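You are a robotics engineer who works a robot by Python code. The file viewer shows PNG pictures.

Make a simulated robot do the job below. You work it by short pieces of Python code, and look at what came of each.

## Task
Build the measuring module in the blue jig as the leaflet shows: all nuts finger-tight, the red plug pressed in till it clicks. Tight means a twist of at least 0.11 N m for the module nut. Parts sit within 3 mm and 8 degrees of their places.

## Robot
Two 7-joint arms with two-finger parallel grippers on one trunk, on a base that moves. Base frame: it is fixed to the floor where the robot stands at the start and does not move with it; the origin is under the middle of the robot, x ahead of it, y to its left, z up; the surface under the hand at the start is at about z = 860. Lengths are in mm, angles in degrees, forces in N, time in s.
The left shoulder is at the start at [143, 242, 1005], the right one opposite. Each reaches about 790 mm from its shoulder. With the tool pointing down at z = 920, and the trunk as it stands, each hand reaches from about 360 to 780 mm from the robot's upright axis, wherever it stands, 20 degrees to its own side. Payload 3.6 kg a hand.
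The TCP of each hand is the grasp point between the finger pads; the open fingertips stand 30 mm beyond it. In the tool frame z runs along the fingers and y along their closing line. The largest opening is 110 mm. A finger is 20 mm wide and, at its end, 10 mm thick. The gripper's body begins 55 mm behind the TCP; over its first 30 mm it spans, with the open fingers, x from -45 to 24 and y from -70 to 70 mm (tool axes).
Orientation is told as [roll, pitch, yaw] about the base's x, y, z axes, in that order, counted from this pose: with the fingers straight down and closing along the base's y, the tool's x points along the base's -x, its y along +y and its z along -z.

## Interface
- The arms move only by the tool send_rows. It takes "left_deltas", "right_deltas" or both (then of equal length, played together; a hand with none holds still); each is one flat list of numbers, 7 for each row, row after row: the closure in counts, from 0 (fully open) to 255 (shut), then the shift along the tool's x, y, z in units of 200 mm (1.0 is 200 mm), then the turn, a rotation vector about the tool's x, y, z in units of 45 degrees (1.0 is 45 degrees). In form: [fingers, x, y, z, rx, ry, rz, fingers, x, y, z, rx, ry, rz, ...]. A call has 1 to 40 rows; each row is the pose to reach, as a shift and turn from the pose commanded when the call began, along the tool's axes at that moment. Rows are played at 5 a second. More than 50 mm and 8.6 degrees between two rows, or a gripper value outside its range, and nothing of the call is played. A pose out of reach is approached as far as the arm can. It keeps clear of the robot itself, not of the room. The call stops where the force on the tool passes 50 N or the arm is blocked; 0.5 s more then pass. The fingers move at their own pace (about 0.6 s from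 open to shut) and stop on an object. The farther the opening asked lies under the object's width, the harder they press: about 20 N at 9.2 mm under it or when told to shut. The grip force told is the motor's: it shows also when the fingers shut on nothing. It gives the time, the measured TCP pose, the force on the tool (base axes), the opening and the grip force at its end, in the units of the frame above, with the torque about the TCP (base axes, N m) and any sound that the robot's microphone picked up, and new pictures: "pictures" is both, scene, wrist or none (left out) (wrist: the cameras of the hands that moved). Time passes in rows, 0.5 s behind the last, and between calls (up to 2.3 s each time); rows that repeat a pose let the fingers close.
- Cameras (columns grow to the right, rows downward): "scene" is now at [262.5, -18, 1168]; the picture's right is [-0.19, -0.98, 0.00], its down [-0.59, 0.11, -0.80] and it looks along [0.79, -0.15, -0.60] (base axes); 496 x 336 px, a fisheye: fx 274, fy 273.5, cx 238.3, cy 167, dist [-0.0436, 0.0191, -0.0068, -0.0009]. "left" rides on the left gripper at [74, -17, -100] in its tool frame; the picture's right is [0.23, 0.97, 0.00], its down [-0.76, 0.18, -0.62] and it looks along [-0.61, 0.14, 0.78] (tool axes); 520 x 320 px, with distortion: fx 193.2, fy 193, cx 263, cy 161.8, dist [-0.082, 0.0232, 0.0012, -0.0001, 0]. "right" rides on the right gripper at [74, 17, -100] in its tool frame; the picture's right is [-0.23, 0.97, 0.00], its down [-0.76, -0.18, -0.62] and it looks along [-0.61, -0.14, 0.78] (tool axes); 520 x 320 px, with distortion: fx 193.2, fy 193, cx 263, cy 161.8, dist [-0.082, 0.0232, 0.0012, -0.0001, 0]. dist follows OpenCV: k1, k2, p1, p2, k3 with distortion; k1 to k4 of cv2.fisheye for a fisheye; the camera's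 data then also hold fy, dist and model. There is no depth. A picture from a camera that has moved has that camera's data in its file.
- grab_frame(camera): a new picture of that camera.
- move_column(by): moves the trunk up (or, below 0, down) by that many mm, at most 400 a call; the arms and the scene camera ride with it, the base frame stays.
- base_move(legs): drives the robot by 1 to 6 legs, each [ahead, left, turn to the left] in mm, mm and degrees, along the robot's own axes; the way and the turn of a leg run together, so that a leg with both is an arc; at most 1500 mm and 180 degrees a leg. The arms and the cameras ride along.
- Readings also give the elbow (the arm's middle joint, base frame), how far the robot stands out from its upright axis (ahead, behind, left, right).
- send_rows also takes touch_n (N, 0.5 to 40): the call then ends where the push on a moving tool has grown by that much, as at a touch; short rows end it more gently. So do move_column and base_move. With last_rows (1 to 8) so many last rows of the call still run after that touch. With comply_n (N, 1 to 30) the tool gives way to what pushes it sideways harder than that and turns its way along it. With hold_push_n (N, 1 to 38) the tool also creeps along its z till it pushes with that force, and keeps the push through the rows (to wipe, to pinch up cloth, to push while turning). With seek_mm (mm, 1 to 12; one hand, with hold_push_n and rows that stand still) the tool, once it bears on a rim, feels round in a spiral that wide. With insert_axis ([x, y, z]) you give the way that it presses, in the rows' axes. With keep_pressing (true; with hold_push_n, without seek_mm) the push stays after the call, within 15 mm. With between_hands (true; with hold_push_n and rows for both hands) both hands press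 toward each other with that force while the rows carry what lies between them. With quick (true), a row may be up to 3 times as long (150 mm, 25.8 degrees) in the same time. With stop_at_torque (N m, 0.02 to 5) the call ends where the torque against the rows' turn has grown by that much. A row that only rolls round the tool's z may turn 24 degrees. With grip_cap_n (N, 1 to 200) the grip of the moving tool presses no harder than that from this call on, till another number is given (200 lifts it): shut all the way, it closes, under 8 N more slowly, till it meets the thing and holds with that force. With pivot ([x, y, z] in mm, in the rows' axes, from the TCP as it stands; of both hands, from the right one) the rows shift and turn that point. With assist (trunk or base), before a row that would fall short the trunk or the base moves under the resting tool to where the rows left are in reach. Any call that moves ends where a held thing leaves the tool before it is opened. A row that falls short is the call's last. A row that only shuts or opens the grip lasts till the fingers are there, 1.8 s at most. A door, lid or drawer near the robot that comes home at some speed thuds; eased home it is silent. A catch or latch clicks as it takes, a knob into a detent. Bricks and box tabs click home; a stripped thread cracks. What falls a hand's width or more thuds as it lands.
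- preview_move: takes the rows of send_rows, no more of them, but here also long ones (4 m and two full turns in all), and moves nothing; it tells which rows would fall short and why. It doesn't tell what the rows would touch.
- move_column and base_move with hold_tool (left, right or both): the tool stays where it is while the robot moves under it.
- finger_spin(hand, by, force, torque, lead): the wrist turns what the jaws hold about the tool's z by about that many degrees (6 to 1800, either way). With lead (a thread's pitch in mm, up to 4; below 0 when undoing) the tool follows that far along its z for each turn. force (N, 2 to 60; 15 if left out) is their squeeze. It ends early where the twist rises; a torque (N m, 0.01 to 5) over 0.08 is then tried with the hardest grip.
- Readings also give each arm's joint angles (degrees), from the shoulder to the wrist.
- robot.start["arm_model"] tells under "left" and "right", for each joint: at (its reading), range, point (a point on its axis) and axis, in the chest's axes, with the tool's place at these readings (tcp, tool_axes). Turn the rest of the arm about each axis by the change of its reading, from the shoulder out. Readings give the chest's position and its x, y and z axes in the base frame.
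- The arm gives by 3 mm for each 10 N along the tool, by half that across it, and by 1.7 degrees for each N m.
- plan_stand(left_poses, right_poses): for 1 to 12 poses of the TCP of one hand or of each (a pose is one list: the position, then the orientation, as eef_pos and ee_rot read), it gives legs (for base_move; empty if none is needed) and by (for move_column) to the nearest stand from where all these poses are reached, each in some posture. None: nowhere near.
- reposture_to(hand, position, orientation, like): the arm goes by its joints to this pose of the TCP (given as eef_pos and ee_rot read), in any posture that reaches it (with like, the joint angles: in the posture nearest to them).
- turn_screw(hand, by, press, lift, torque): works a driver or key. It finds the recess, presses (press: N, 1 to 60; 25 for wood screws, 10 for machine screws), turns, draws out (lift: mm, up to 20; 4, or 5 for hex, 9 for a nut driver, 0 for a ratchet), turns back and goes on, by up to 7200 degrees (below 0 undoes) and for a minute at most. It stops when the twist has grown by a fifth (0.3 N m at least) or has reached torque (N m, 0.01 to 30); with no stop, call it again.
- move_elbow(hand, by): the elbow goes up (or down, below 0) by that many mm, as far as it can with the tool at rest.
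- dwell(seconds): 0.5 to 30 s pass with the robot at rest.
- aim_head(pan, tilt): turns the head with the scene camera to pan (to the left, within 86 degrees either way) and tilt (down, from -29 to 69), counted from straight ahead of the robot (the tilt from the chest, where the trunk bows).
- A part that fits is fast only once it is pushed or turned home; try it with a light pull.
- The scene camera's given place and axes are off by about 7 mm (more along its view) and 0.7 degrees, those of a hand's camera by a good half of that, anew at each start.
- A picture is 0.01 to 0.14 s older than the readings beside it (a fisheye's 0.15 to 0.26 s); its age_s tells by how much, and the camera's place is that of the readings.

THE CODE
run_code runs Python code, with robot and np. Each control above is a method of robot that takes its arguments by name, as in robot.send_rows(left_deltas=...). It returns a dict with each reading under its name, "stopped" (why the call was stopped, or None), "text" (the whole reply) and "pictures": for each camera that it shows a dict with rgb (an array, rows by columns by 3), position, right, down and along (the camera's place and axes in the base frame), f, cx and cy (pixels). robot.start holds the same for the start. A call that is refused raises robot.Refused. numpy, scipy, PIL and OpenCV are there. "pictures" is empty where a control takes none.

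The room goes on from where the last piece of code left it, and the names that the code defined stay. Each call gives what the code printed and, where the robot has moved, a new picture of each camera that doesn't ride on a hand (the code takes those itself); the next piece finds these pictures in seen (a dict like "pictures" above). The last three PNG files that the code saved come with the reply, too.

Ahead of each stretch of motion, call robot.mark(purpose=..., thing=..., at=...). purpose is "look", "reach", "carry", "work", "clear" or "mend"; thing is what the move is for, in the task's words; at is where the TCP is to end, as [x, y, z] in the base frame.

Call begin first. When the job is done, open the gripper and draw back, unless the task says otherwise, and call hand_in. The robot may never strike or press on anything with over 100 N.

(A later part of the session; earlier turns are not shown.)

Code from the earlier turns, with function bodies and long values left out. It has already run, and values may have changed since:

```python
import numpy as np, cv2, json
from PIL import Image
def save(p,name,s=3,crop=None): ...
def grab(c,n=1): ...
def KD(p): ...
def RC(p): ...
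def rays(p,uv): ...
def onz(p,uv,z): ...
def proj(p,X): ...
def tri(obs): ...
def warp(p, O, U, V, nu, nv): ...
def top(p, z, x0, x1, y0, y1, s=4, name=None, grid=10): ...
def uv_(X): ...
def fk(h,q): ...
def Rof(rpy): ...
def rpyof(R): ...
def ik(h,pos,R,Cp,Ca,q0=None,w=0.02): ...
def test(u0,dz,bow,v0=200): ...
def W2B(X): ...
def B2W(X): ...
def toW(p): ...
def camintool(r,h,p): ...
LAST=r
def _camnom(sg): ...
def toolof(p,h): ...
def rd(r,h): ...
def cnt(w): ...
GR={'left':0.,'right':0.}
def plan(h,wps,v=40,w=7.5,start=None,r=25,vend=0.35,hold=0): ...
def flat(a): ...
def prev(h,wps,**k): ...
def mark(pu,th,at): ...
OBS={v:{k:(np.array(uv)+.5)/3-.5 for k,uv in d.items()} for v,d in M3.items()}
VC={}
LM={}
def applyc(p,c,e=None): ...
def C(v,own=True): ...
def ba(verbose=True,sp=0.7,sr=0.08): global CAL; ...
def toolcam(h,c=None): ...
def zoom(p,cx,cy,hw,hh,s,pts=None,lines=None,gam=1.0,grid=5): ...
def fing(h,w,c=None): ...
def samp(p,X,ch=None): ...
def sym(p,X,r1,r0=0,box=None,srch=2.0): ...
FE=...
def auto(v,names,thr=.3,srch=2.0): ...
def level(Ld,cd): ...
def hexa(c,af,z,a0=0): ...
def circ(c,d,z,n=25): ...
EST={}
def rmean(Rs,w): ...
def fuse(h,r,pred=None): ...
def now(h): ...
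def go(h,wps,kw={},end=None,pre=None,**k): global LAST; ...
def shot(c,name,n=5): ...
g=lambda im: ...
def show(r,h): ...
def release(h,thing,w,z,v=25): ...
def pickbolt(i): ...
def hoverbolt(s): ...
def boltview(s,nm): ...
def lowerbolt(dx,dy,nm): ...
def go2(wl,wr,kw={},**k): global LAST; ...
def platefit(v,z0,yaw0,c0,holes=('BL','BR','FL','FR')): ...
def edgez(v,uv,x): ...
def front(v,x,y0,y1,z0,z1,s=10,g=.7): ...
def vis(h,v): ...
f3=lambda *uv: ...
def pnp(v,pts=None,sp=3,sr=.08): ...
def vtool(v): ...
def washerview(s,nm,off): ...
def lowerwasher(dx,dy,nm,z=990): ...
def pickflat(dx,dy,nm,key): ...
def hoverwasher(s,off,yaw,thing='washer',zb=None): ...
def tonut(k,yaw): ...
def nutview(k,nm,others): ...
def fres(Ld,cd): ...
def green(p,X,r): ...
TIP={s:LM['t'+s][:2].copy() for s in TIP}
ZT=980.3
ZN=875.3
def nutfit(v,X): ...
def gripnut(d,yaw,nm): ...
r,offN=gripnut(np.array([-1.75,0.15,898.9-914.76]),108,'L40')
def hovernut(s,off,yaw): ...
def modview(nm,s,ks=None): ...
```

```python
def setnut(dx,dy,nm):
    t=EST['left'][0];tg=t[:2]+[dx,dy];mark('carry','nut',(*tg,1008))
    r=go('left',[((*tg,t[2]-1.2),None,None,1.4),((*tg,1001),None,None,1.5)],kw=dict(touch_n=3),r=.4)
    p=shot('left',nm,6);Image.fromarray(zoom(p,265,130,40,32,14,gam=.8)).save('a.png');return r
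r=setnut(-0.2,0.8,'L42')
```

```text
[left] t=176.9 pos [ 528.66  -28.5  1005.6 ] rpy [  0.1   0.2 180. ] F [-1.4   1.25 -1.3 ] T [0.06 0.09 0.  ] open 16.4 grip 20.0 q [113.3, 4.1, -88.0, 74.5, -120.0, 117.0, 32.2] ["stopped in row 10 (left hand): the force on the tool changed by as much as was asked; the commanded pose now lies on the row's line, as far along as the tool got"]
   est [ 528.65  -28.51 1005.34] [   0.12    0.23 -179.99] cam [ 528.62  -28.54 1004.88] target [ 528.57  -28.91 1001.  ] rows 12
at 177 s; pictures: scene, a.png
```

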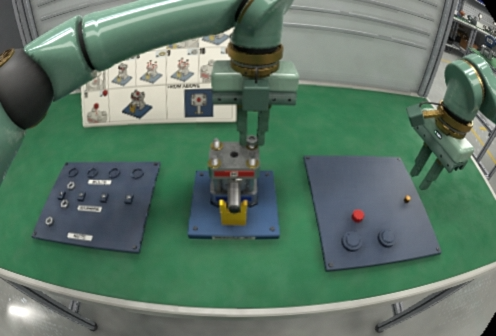

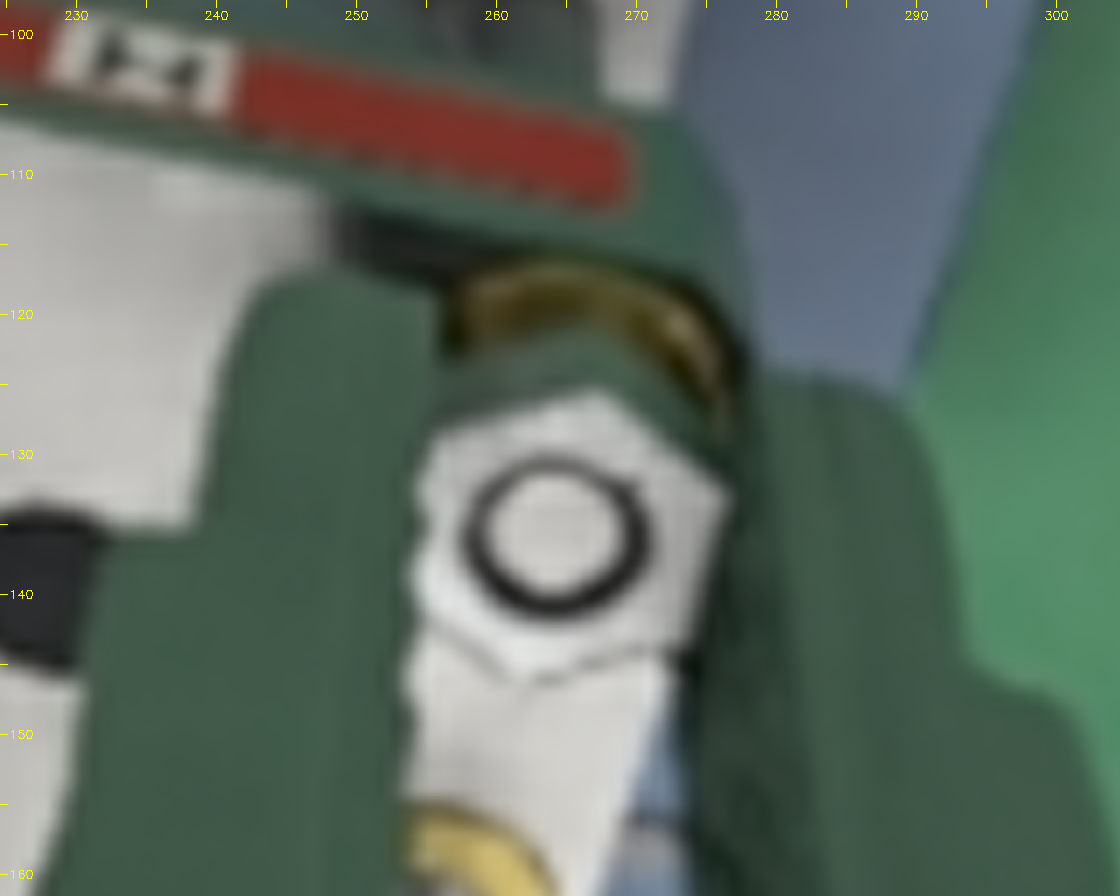

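```python
def spin(by,nm,**k):
    global LAST
    t=EST['left'][0];mark('work','nut',(t[0],t[1],1000))
    r=robot.finger_spin(hand='left',by=by,**k);LAST=r;show(r,'left');print({a:b for a,b in r.items() if not a.startswith(('left_','right_','chest','head','stands','robot','trunk','text','pictures'))})
    fuse('left',r);GR['left']=cnt(r['left_opening']);print('est',EST['left'][0],rpyof(EST['left'][1]))
    p=shot('left',nm,6);Image.fromarray(zoom(p,265,130,40,32,14,gam=.8)).save('a.png');return r
r=spin(1800,'L43',force=15,torque=0.2,lead=1.5)
print(r['text'])
```

```text
[left] t=240.7 pos [529.46 -29.36 999.3 ] rpy [ -0.2  -0.2 -10.5] F [-0.3  0.2 -0.2] T [-0.02 -0.01  0.01] open 26.8 grip 0.0 q [126.0, 2.6, -107.6, 75.1, -92.8, 97.2, -152.7] ['fingers rolled: 1270.0', 'strokes: 8']
{'stopped': None, 't': 240.7, 'fingers rolled': 1270.0, 'strokes': 8}
est [529.47 -28.93 999.51] [ -0.22  -0.14 -10.48]
t: 240.7
left_eef_pos: [702.9, -115.9, 999.3]
left_ee_rot: [-0.2, -0.2, -33.5]
left_wrist_force: [-0.2, 0.3, -0.2]
left_mean force: [-0.23, 0.12, -0.47]
left_torque: [-0.02, 0.0, 0.01]
left_opening: 26.8
left_grasp_force: 0.0
left_joint angles: [126.0, 2.6, -107.6, 75.1, -92.8, 97.2, -152.7]
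left_elbow: [677.8, 173.4, 1221.4]
right_eef_pos: [533.5, -392.2, 958.7]
right_ee_rot: [0.0, 0.2, -102.9]
right_wrist_force: [1.0, -0.2, -0.1]
right_mean force: [0.03, 0.25, 0.26]
right_torque: [0.01, 0.0, 0.03]
right_opening: 24.1
right_grasp_force: 0.1
right_joint angles: [117.2, 66.5, -99.9, 107.9, -119.5, 111.2, -95.8]
right_elbow: [249.4, -452.2, 1138.5]
trunk travel left (down, up): [-224.0, 539.0]
robot x, y, heading: [227.0, 117.8, -23.4]
stands out: [587.0, 320.0, 304.0, 585.0]
chest position: [301.7, 88.9, 1110.7]
chest axes: [[0.8938, -0.3884, -0.2244], [0.3986, 0.9171, 0.0002], [0.2057, -0.0896, 0.9745]]
head pan, tilt: [0.0, 45.9]
fingers rolled: 1270.0
strokes: 8
at 241 s; pictures: scene, a.png
```

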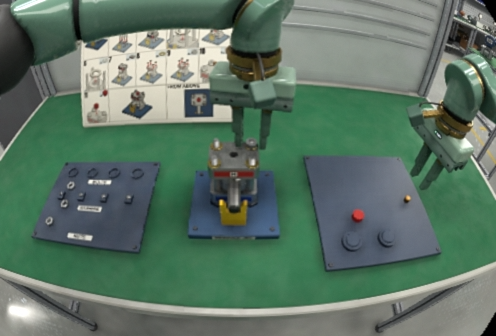

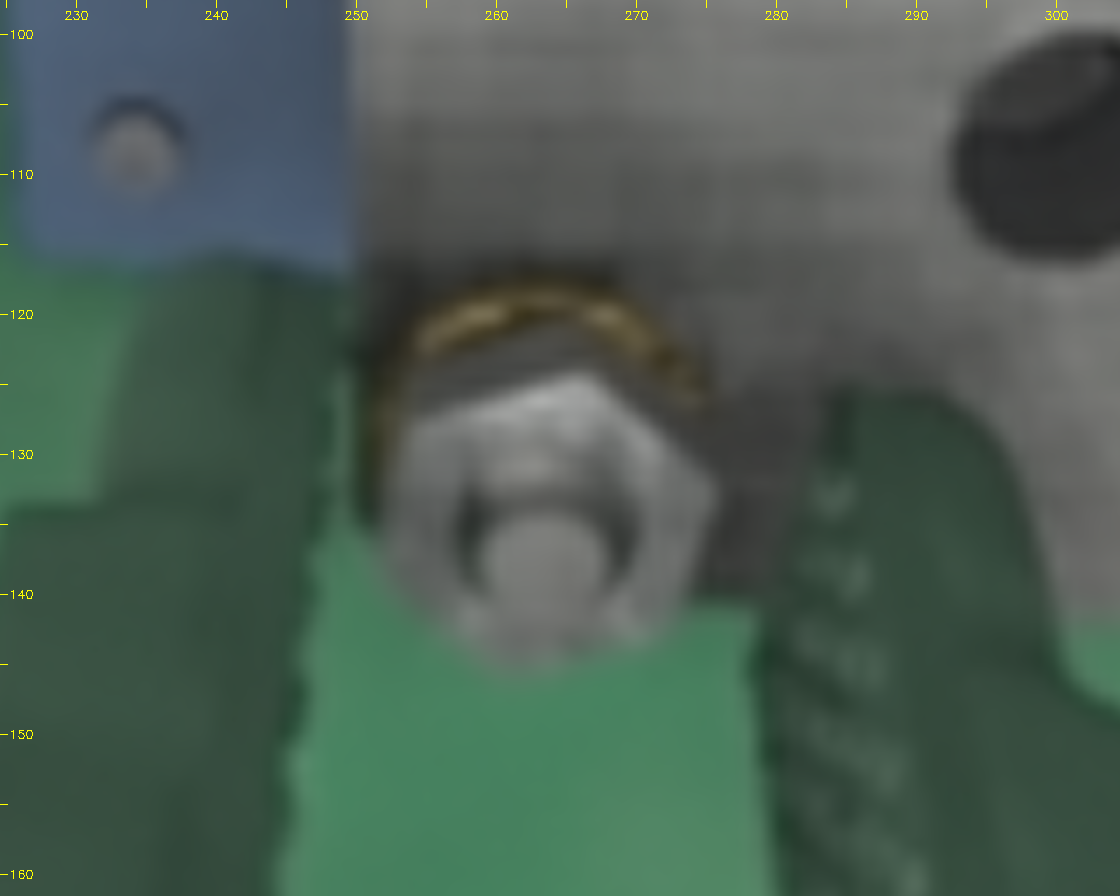

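```python
print(robot.grab_frame(camera='left')['text'][:300])
r=spin(540,'L44',force=15,torque=0.2,lead=1.5)
```

```text
taken
[left] t=269.9 pos [ 526.52  -28.32 1000.9 ] rpy [ -0.2   0.4 168.8] F [ 0.11  0.26 -0.3 ] T [-0.03  0.01 -0.03] open 26.6 grip 0.1 q [124.6, 2.8, -105.4, 75.3, -96.1, 99.4, 26.8] ['fingers rolled: 210.0', 'strokes: 4', 'stopped: the twist at the wrist rose to the torque asked for']
{'stopped': 'the twist at the wrist rose to the torque asked for', 't': 269.9, 'fingers rolled': 210.0, 'strokes': 4}
est [ 526.81  -28.56 1000.71] [ -0.21   0.36 168.83]
at 270 s; pictures: scene, a.png
```

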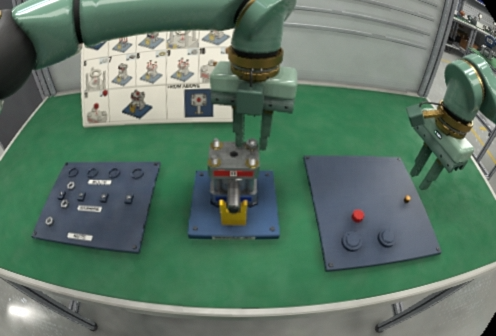

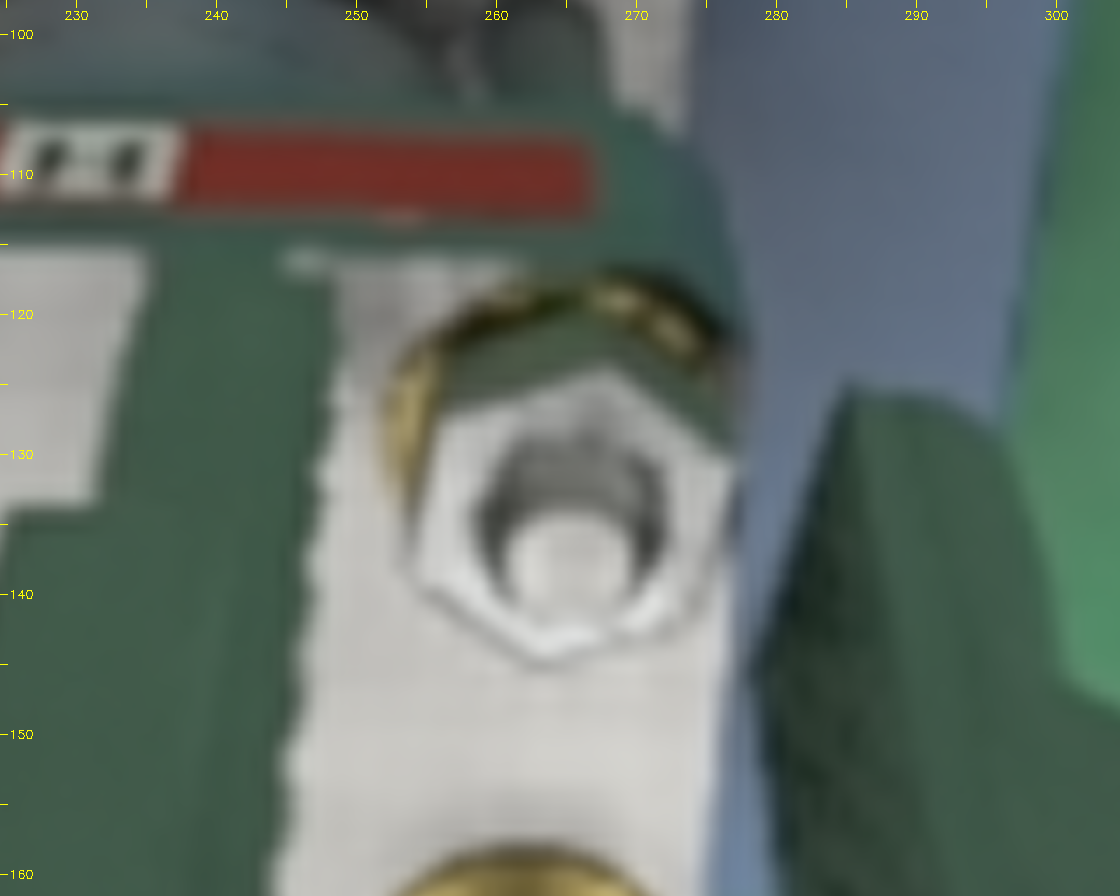

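```python
def riseview(nm):
    t=EST['left'][0];mark('clear','nut',(t[0],t[1],1022));go('left',[((t[0],t[1],1022),None,None,20)],vend=.6)
    shot('left',nm,8);auto(nm,['tBL','tBR','tFL','tFR','hole'],thr=.35);top(C(nm),ZT,465,555,-55,50,8,'b.png',5)
    shot('scene','S'+nm,6);Image.fromarray(front('S'+nm,479,-55,55,860,1030,5)).save('c.png')
def tonut(k,yaw):
    N=LM[k][:2];t,R=EST['left'];y0=rpyof(R)[2];y0=y0+360 if y0<-60 else y0;dy=yaw-y0;mark('reach','nut',(*N,899))
    wps=[((t[0]-10,110,1022),(0,0,y0+dy*.3),25),((*N,965),(0,0,y0+dy*.85),25),((*N,916),(0,0,yaw),25,14)]
    rows,_=plan('left',wps,r=35);pv=robot.preview_move(left_deltas=flat(rows))['text'];print(pv);assert 'every row' in pv
    return go('left',wps,r=35)
def nutview(k,nm,others):
    shot('left',nm,8);auto(nm,others+[k],thr=.3,srch=2.5);pnp(nm,sp=1.0);p=C(nm);X=LM[k].copy();X[2]=ZN;Y,a,c=nutfit(nm,X);t,R=vtool(nm);print('nut',Y,'corner',a,c,'hand',t,rpyof(R),'delta',Y-t)
    x0,y0=int(Y[0]//5*5)-30,int(Y[1]//5*5)-30
    top(p,ZN,x0,x0+65,y0,y0+65,12,'a.png',5);return np.r_[(Y-t)[:2],898.9-t[2]],a
riseview('L45')
tonut('n3',152.5);d,a=nutview('n3','L46',['labB','n2','n4'])
```

```text
[left] t=270.6 pos [ 527.5  -29.1 1022.9] rpy [ -0.2   0.4 168.8] F [ 0.93 -0.15 -0.8 ] T [-0.03  0.02  0.  ] open 26.6 grip 0.0 q [126.8, 2.5, -104.8, 73.8, -95.1, 101.8, 24.7] []
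   est [ 527.12  -28.96 1022.62] [ -0.2    0.38 168.83] cam [ 527.21  -29.73 1023.73] target [ 526.81  -28.56 1022.  ] rows 2
L45 tBL[-2.4  1.5] (tBR x 0.99) tFL[-1.3  1.1] tFR[-1.   0.5] (hole x 0.77)
every row is in reach
[left] t=274.2 pos [515.19 343.62 913.4 ] rpy [  0.2   0.2 152.4] F [ 0.86 -1.26  0.  ] T [-0.02  0.03 -0.03] open 24.6 grip 0.0 q [127.6, 58.8, -123.3, 101.3, -106.4, 90.6, -16.2] []
   est [516.2  344.23 914.94] [  0.1    0.1  152.49] cam [515.76 343.88 914.99] target [517.07 344.79 916.  ] rows 15
L46 labB[0.4 0.1] (n2 x 0.28) (n4 x 0.55) n3[0.4 0.2]
pnp L46 [-0.48 -0.17 -0.21  0.    0.01  0.01] rms px 0.04
nut [517.   344.87 875.3 ] corner -27.620445135421765 0.016658540815114975 hand [515.7  344.05 914.75] [  0.1   0.1 152.5] delta [  1.3    0.82 -39.45]
at 274 s; pictures: scene, b.png, c.png, a.png
```

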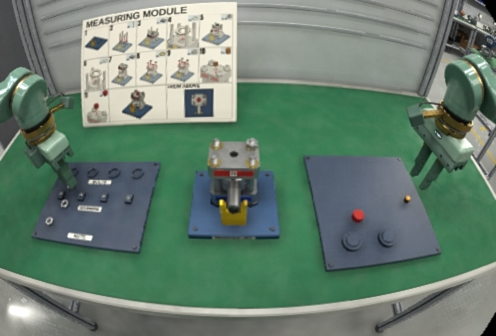

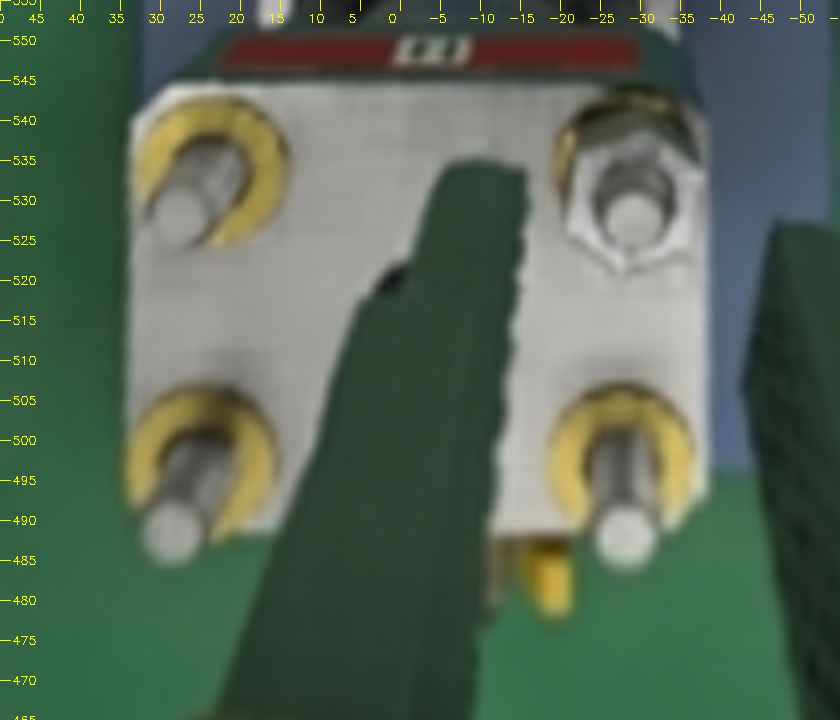

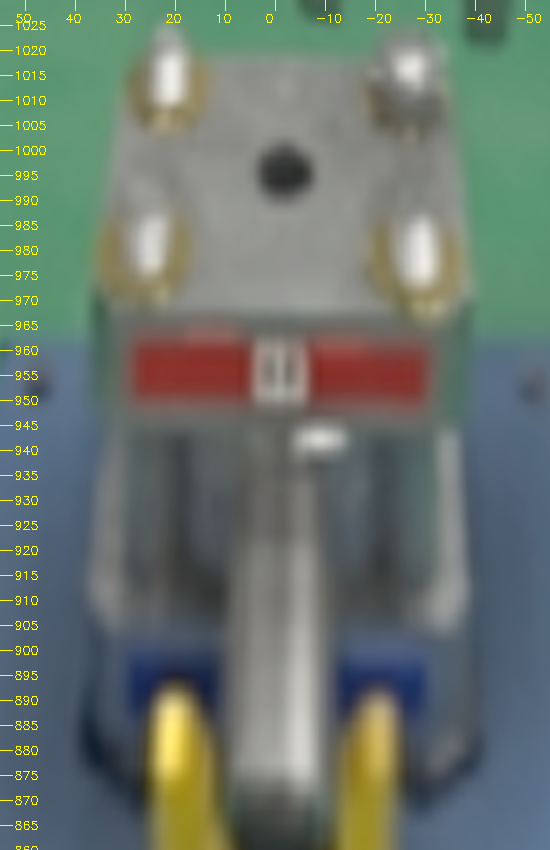

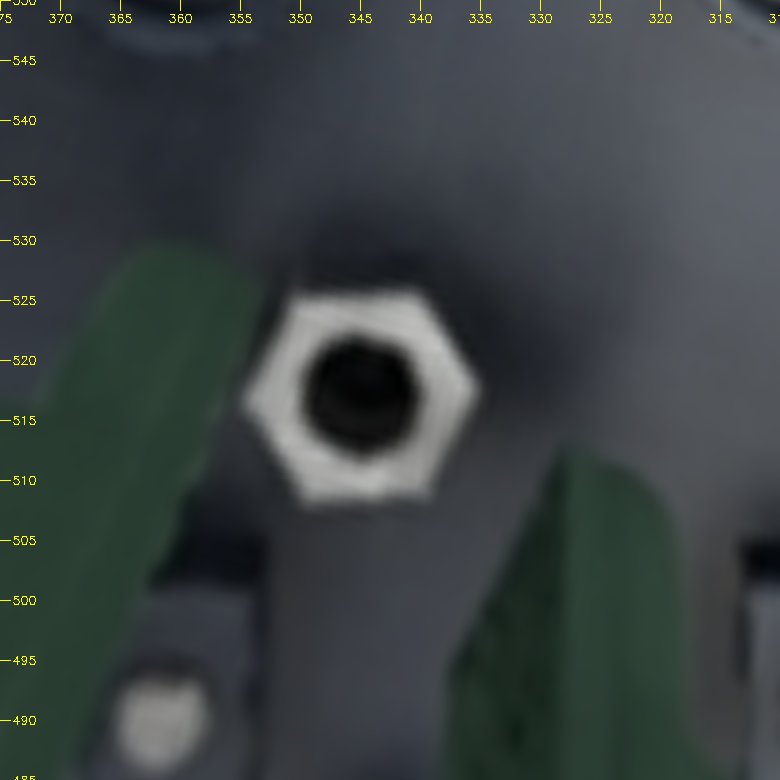

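```python
r,offN=gripnut(d,152.4,'L47')
assert 15<r['left_opening']<18
Image.open('a.png').save('c.png')
TIP['FL']=np.array([489.0,27.8])
r=hovernut('FL',offN,175);modview('L48','FL',['tBL','tFR','tBR','hole'])
```

```text
[left] t=276.0 pos [517.73 344.04 897.3 ] rpy [  0.    0.1 152.6] F [1.51 0.53 0.9 ] T [ 0.02 -0.    0.04] open 16.2 grip 20.0 q [125.2, 58.3, -123.3, 100.7, -107.0, 88.4, -15.1] []
   est [517.58 344.92 898.43] [ -0.     0.04 152.51] cam [517.5  346.13 898.72] target [517.5  345.05 899.1 ] rows 7
in tool [-0.67  0.4  23.6 ] -27.68228788421651 0.28574302792549133
every row is in reach
[left] t=279.3 pos [ 490.24   28.74 1015.3 ] rpy [  0.1  -0.3 174.9] F [ 0.67 -0.8  -0.1 ] T [ 0.01 -0.01  0.02] open 16.3 grip 19.6 q [127.6, 15.6, -103.2, 93.3, -97.0, 99.9, 38.1] []
   est [ 489.99   28.4  1015.12] [  0.07  -0.15 174.96] cam [ 490.3    28.5  1015.12] target [ 489.7    28.14 1015.  ] rows 15
L48 tBL[-1.2 -0.3] tFR[-0.8 -0.5] (tBR x 0.37) hole[-0.8 -0.8]
hand [ 489.99   28.4  1015.12]
at 279 s; pictures: scene, c.png, b.png, a.png
```

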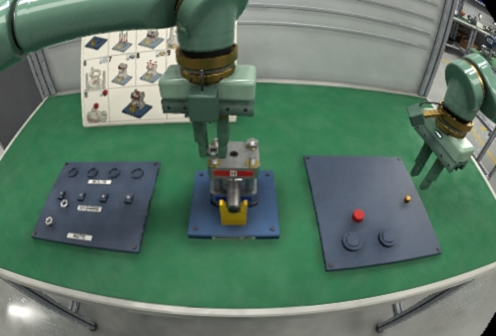

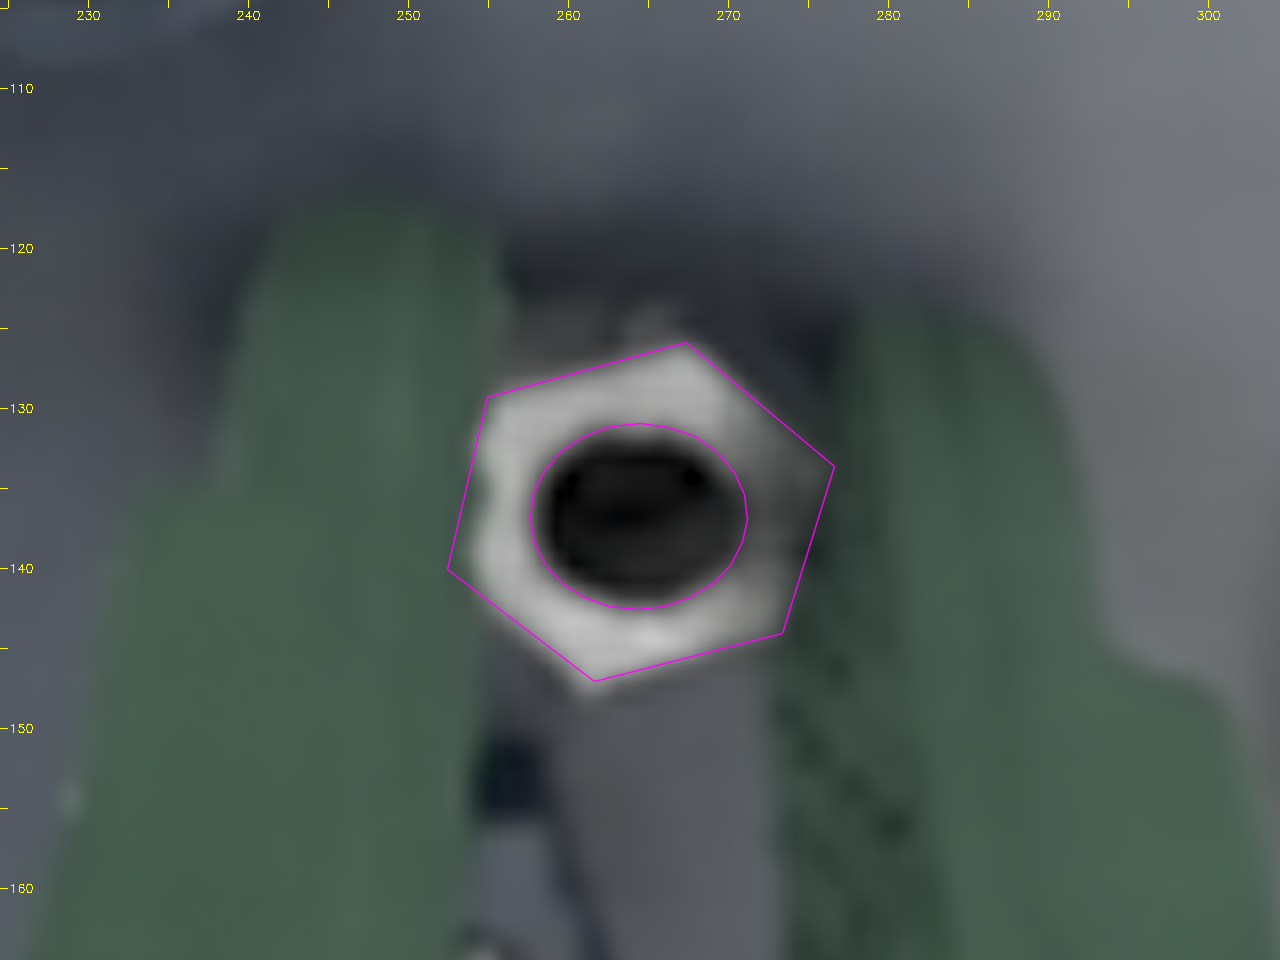

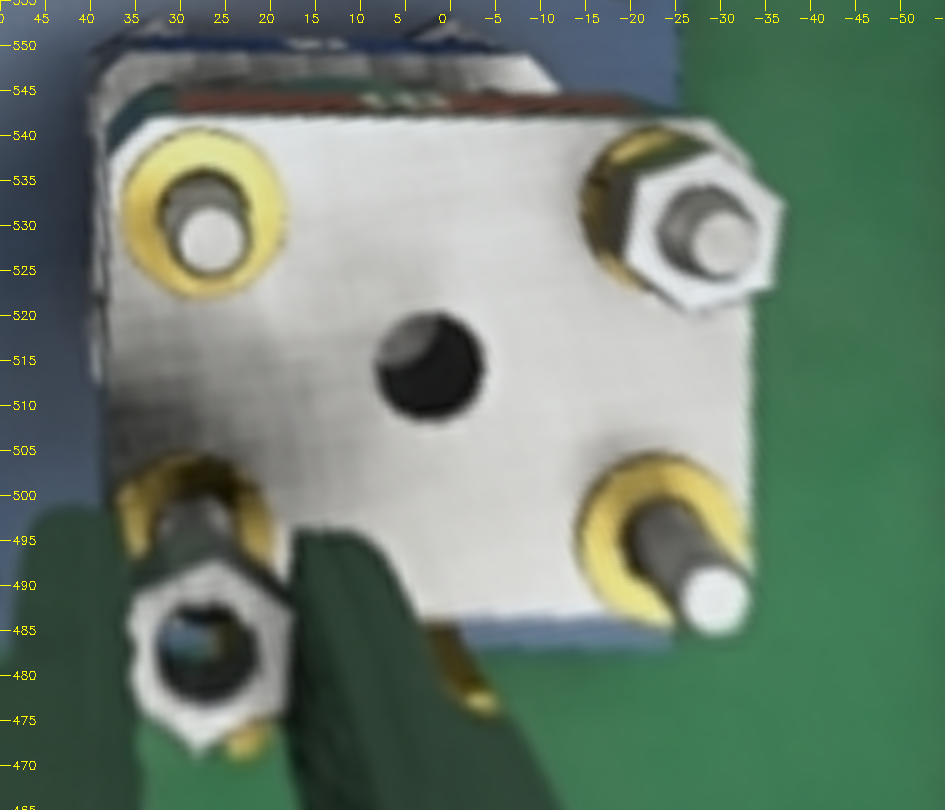

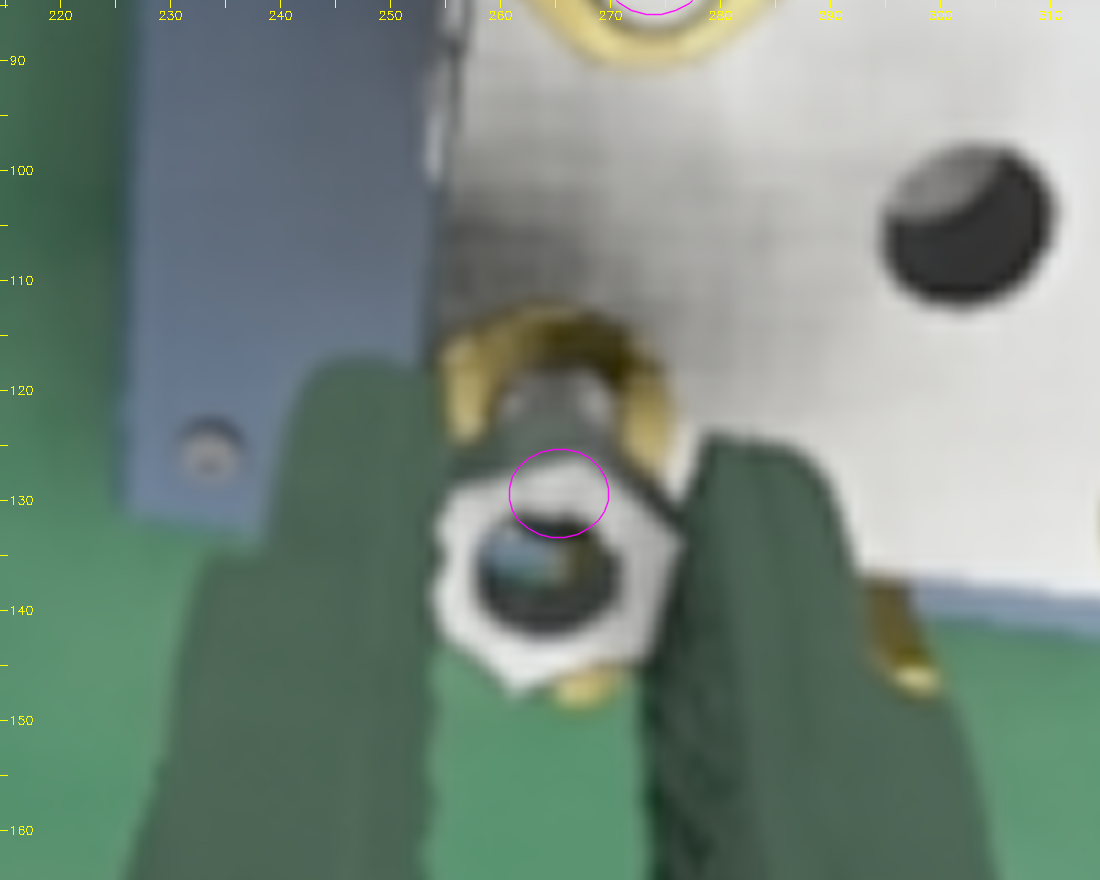

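```python
r=setnut(-0.8,-1.3,'L49')
```

```text
[left] t=281.6 pos [ 489.59   26.18 1003.8 ] rpy [  0.1  -0.2 174.9] F [ 0.83  0.35 -0.3 ] T [ 0.03 -0.06  0.02] open 16.3 grip 19.7 q [126.6, 15.5, -103.5, 93.9, -97.6, 98.8, 39.2] ["stopped in row 9 (left hand): the force on the tool changed by as much as was asked; the commanded pose now lies on the row's line, as far along as the tool got"]
   est [ 489.99   26.66 1004.11] [  0.07  -0.17 174.94] cam [ 490.7    27.51 1004.65] target [ 489.19   27.1  1001.  ] rows 12
at 282 s; pictures: scene, a.png
```

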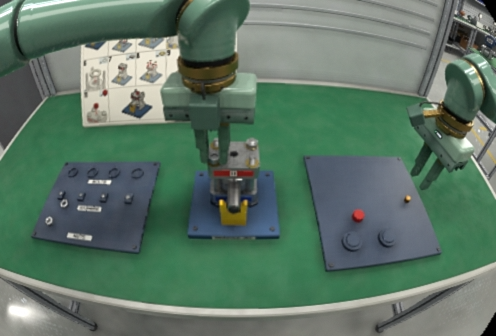

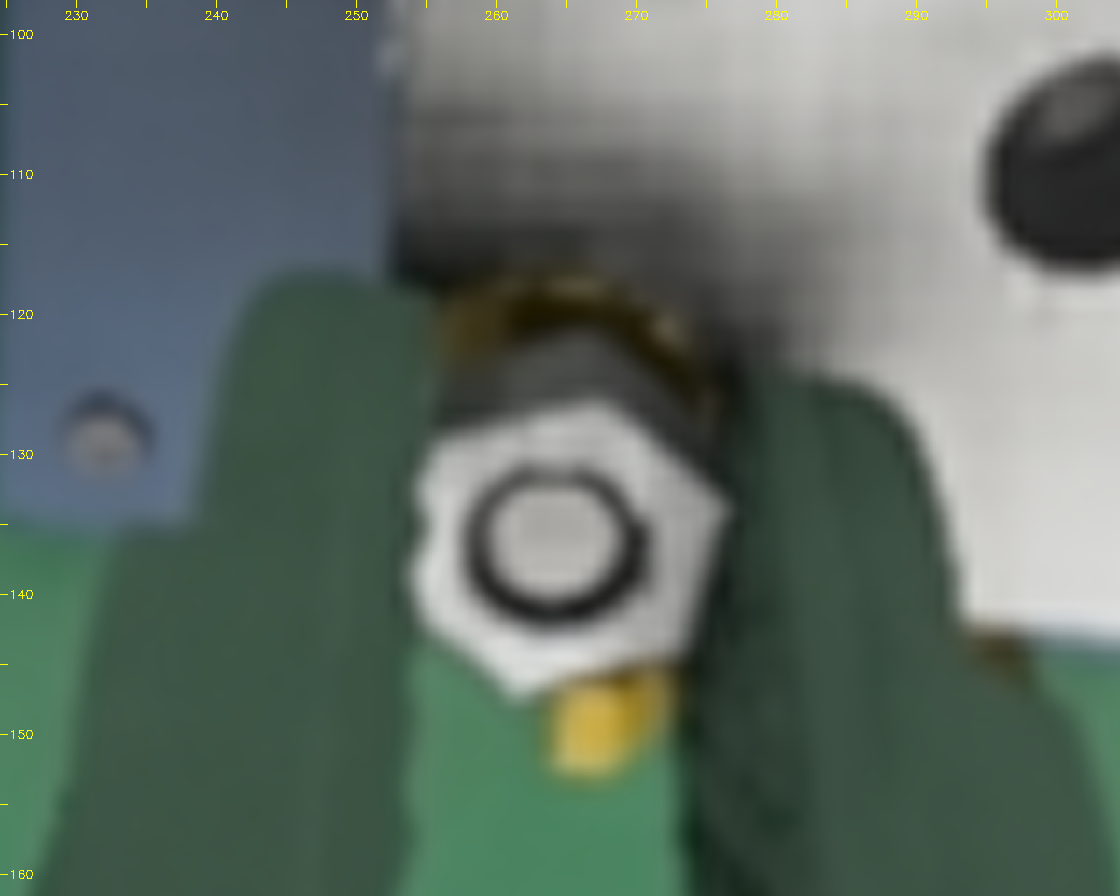

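```python
r=spin(1800,'L50',force=15,torque=0.2,lead=1.25)
if r['stopped'] is None: r=spin(540,'L51',force=15,torque=0.2,lead=1.25)
```

```text
[left] t=343.9 pos [488.85  27.93 999.  ] rpy [ -0.4  -0.2 -15.7] F [-0.34  0.29  0.1 ] T [-0.01 -0.   -0.02] open 26.6 grip 0.1 q [128.1, 15.5, -106.1, 94.9, -94.8, 95.0, -150.0] ['fingers rolled: 1270.0', 'strokes: 8']
{'stopped': None, 't': 343.9, 'fingers rolled': 1270.0, 'strokes': 8}
est [489.17  27.78 999.74] [ -0.46  -0.16 -15.65]
[left] t=381.1 pos [ 490.36   27.7  1001.1 ] rpy [  0.5   0.  126. ] F [ 0.32  0.03 -0.5 ] T [-0.02  0.01  0.02] open 27.4 grip 0.1 q [124.7, 15.8, -101.9, 94.0, -99.9, 100.1, -9.6] ['fingers rolled: 276.0', 'strokes: 5', 'stopped: the twist at the wrist rose to the torque asked for']
{'stopped': 'the twist at the wrist rose to the torque asked for', 't': 381.1, 'fingers rolled': 276.0, 'strokes': 5}
est [ 490.18   26.92 1001.01] [  0.43   0.04 126.03]
at 381 s; pictures: scene, a.png
```

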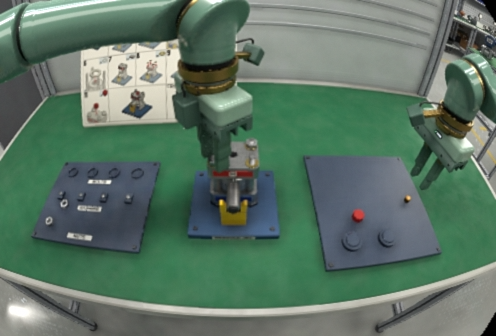

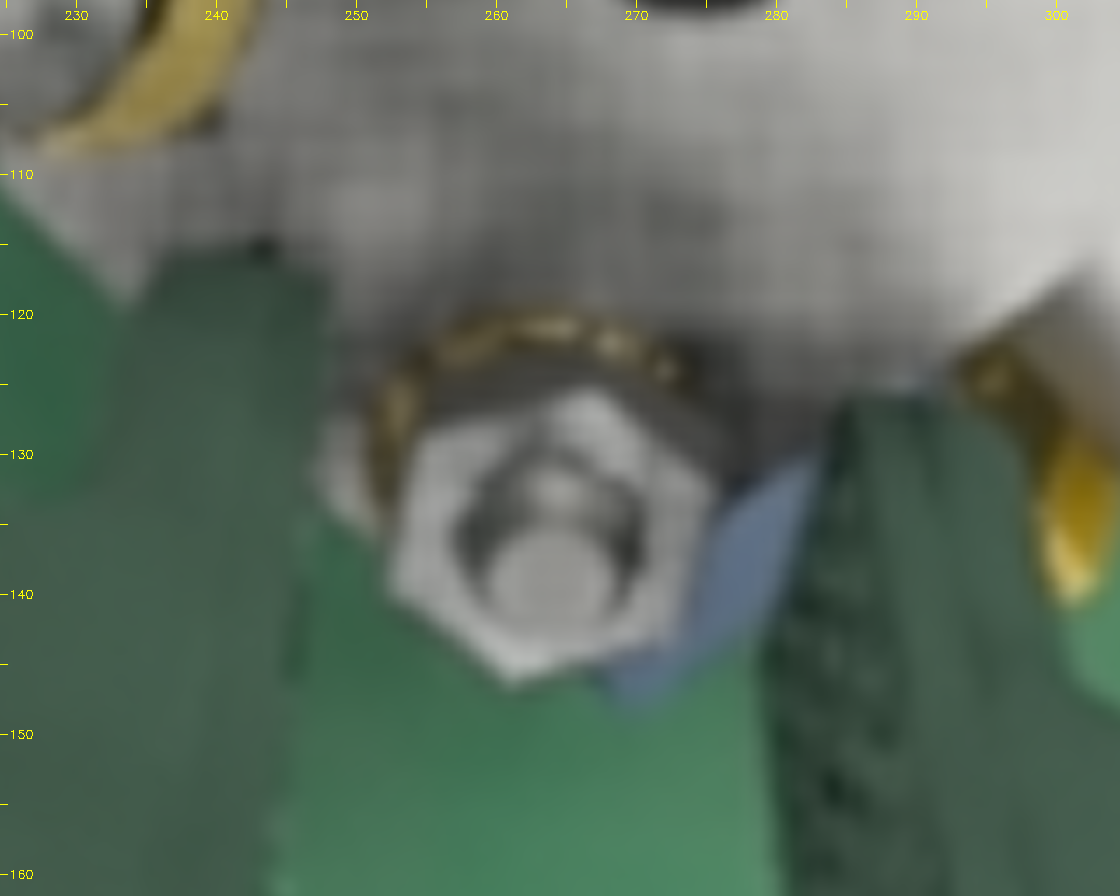

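```python
riseview('L52')
tonut('n4',127);d,a=nutview('n4','L53',['labN','labB','n2'])
```

```text
[left] t=381.9 pos [ 490.08   27.58 1021.  ] rpy [  0.5   0.  126. ] F [-0.52  0.21 -0.3 ] T [ 0.01 -0.02  0.03] open 27.4 grip 0.1 q [126.9, 15.8, -101.1, 92.9, -98.6, 102.3, -11.5] []
   est [ 490.12   26.96 1021.67] [  0.45   0.02 126.02] cam [ 490.01   25.98 1021.99] target [ 490.18   26.92 1022.  ] rows 2
L52 tBL[-0.7  0.2] tBR[-0.9 -0.1] (tFL x 0.58) tFR[-0.3 -0.2] (hole x 0.41)
every row is in reach
[left] t=385.1 pos [422.71 362.37 916.3 ] rpy [  0.    0.1 127. ] F [ 0.08 -0.18  0.3 ] T [ 0.   -0.03 -0.03] open 25.5 grip 0.1 q [129.8, 77.1, -119.7, 122.2, -118.2, 101.0, -40.5] []
   est [423.65 362.93 916.13] [  0.     0.08 127.01] cam [423.77 363.81 916.18] target [424.26 362.98 916.  ] rows 14
L53 labN[1.3 0. ] n2[ 1.1 -0.1] n4[ 1.  -0.4]
pnp L53 [-0.9   0.11  0.48 -0.01  0.02 -0.02] rms px 0.11
nut [424.15 362.74 875.3 ] corner 6.888910610957235 0.0921362042427063 hand [422.73 363.05 916.63] [  0.03   0.07 126.98] delta [  1.42  -0.32 -41.33]
at 385 s; pictures: scene, b.png, c.png, a.png
```

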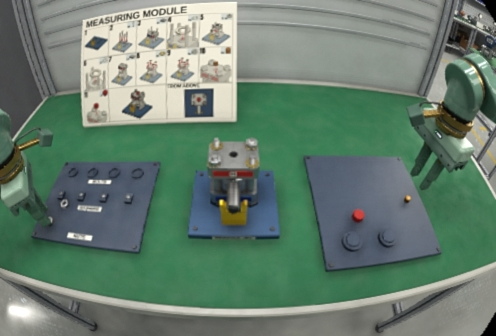

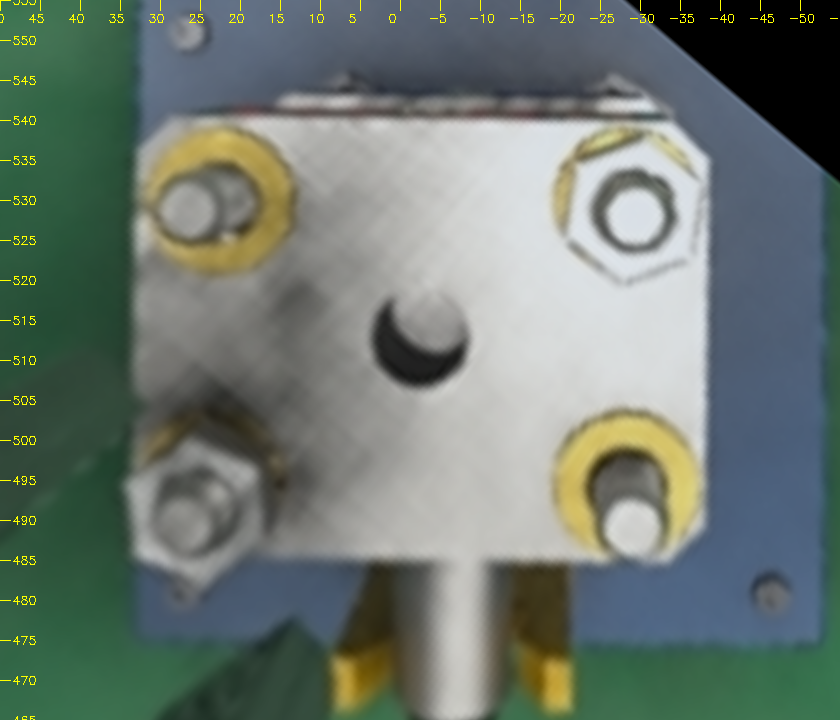

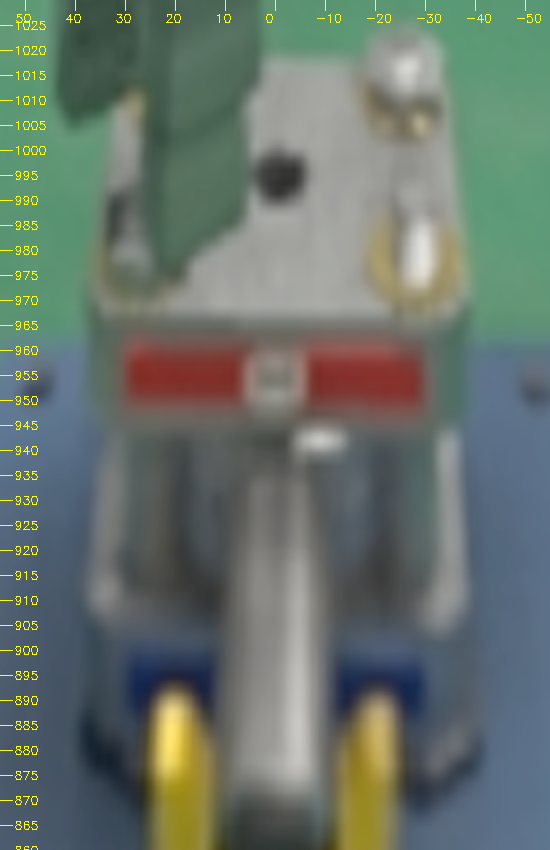

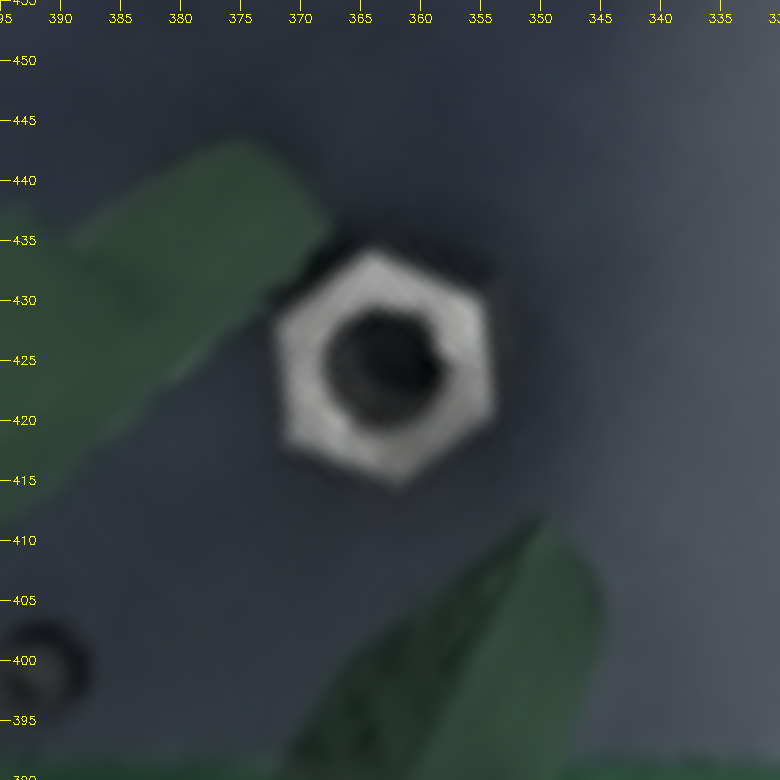

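```python
d[2]+=0.4
r,offN=gripnut(d,126.9,'L54')
assert 15<r['left_opening']<18
Image.open('a.png').save('c.png')
TIP['FR']=np.array([489.0,-29.0])
r=hovernut('FR',offN,175);modview('L55','FR',['tBL','tFL','tBR','hole'])
```

```text
[left] t=386.9 pos [423.56 362.95 899.6 ] rpy [  0.    0.1 127. ] F [-0.34 -0.47  0.4 ] T [ 0.02 -0.02  0.  ] open 16.5 grip 20.0 q [127.9, 76.3, -121.9, 121.4, -118.2, 96.6, -38.5] []
   est [424.61 362.85 898.94] [ -0.02   0.06 126.95] cam [425.33 363.25 898.09] target [425.07 362.62 898.8 ] rows 7
in tool [ 0.88  0.23 23.6 ] 8.059385381764683 0.33546480536460876
every row is in reach
[left] t=390.6 pos [ 488.46  -30.03 1013.6 ] rpy [  0.    0.  175.1] F [ 0.98 -0.02  0.  ] T [0.02 0.01 0.  ] open 16.5 grip 19.8 q [123.4, 6.0, -98.4, 84.5, -101.7, 104.0, 39.3] []
   est [ 488.47  -29.54 1014.52] [  0.01   0.01 175.06] cam [ 489.29  -30.85 1014.94] target [ 488.15  -28.69 1015.  ] rows 17
L55 tBL[-1.7  0.9] (tFL x 0.40) tBR[-1.5  0.7] hole[-1.4  0.9]
hand [ 488.47  -29.54 1014.52]
at 391 s; pictures: scene, c.png, b.png, a.png
```

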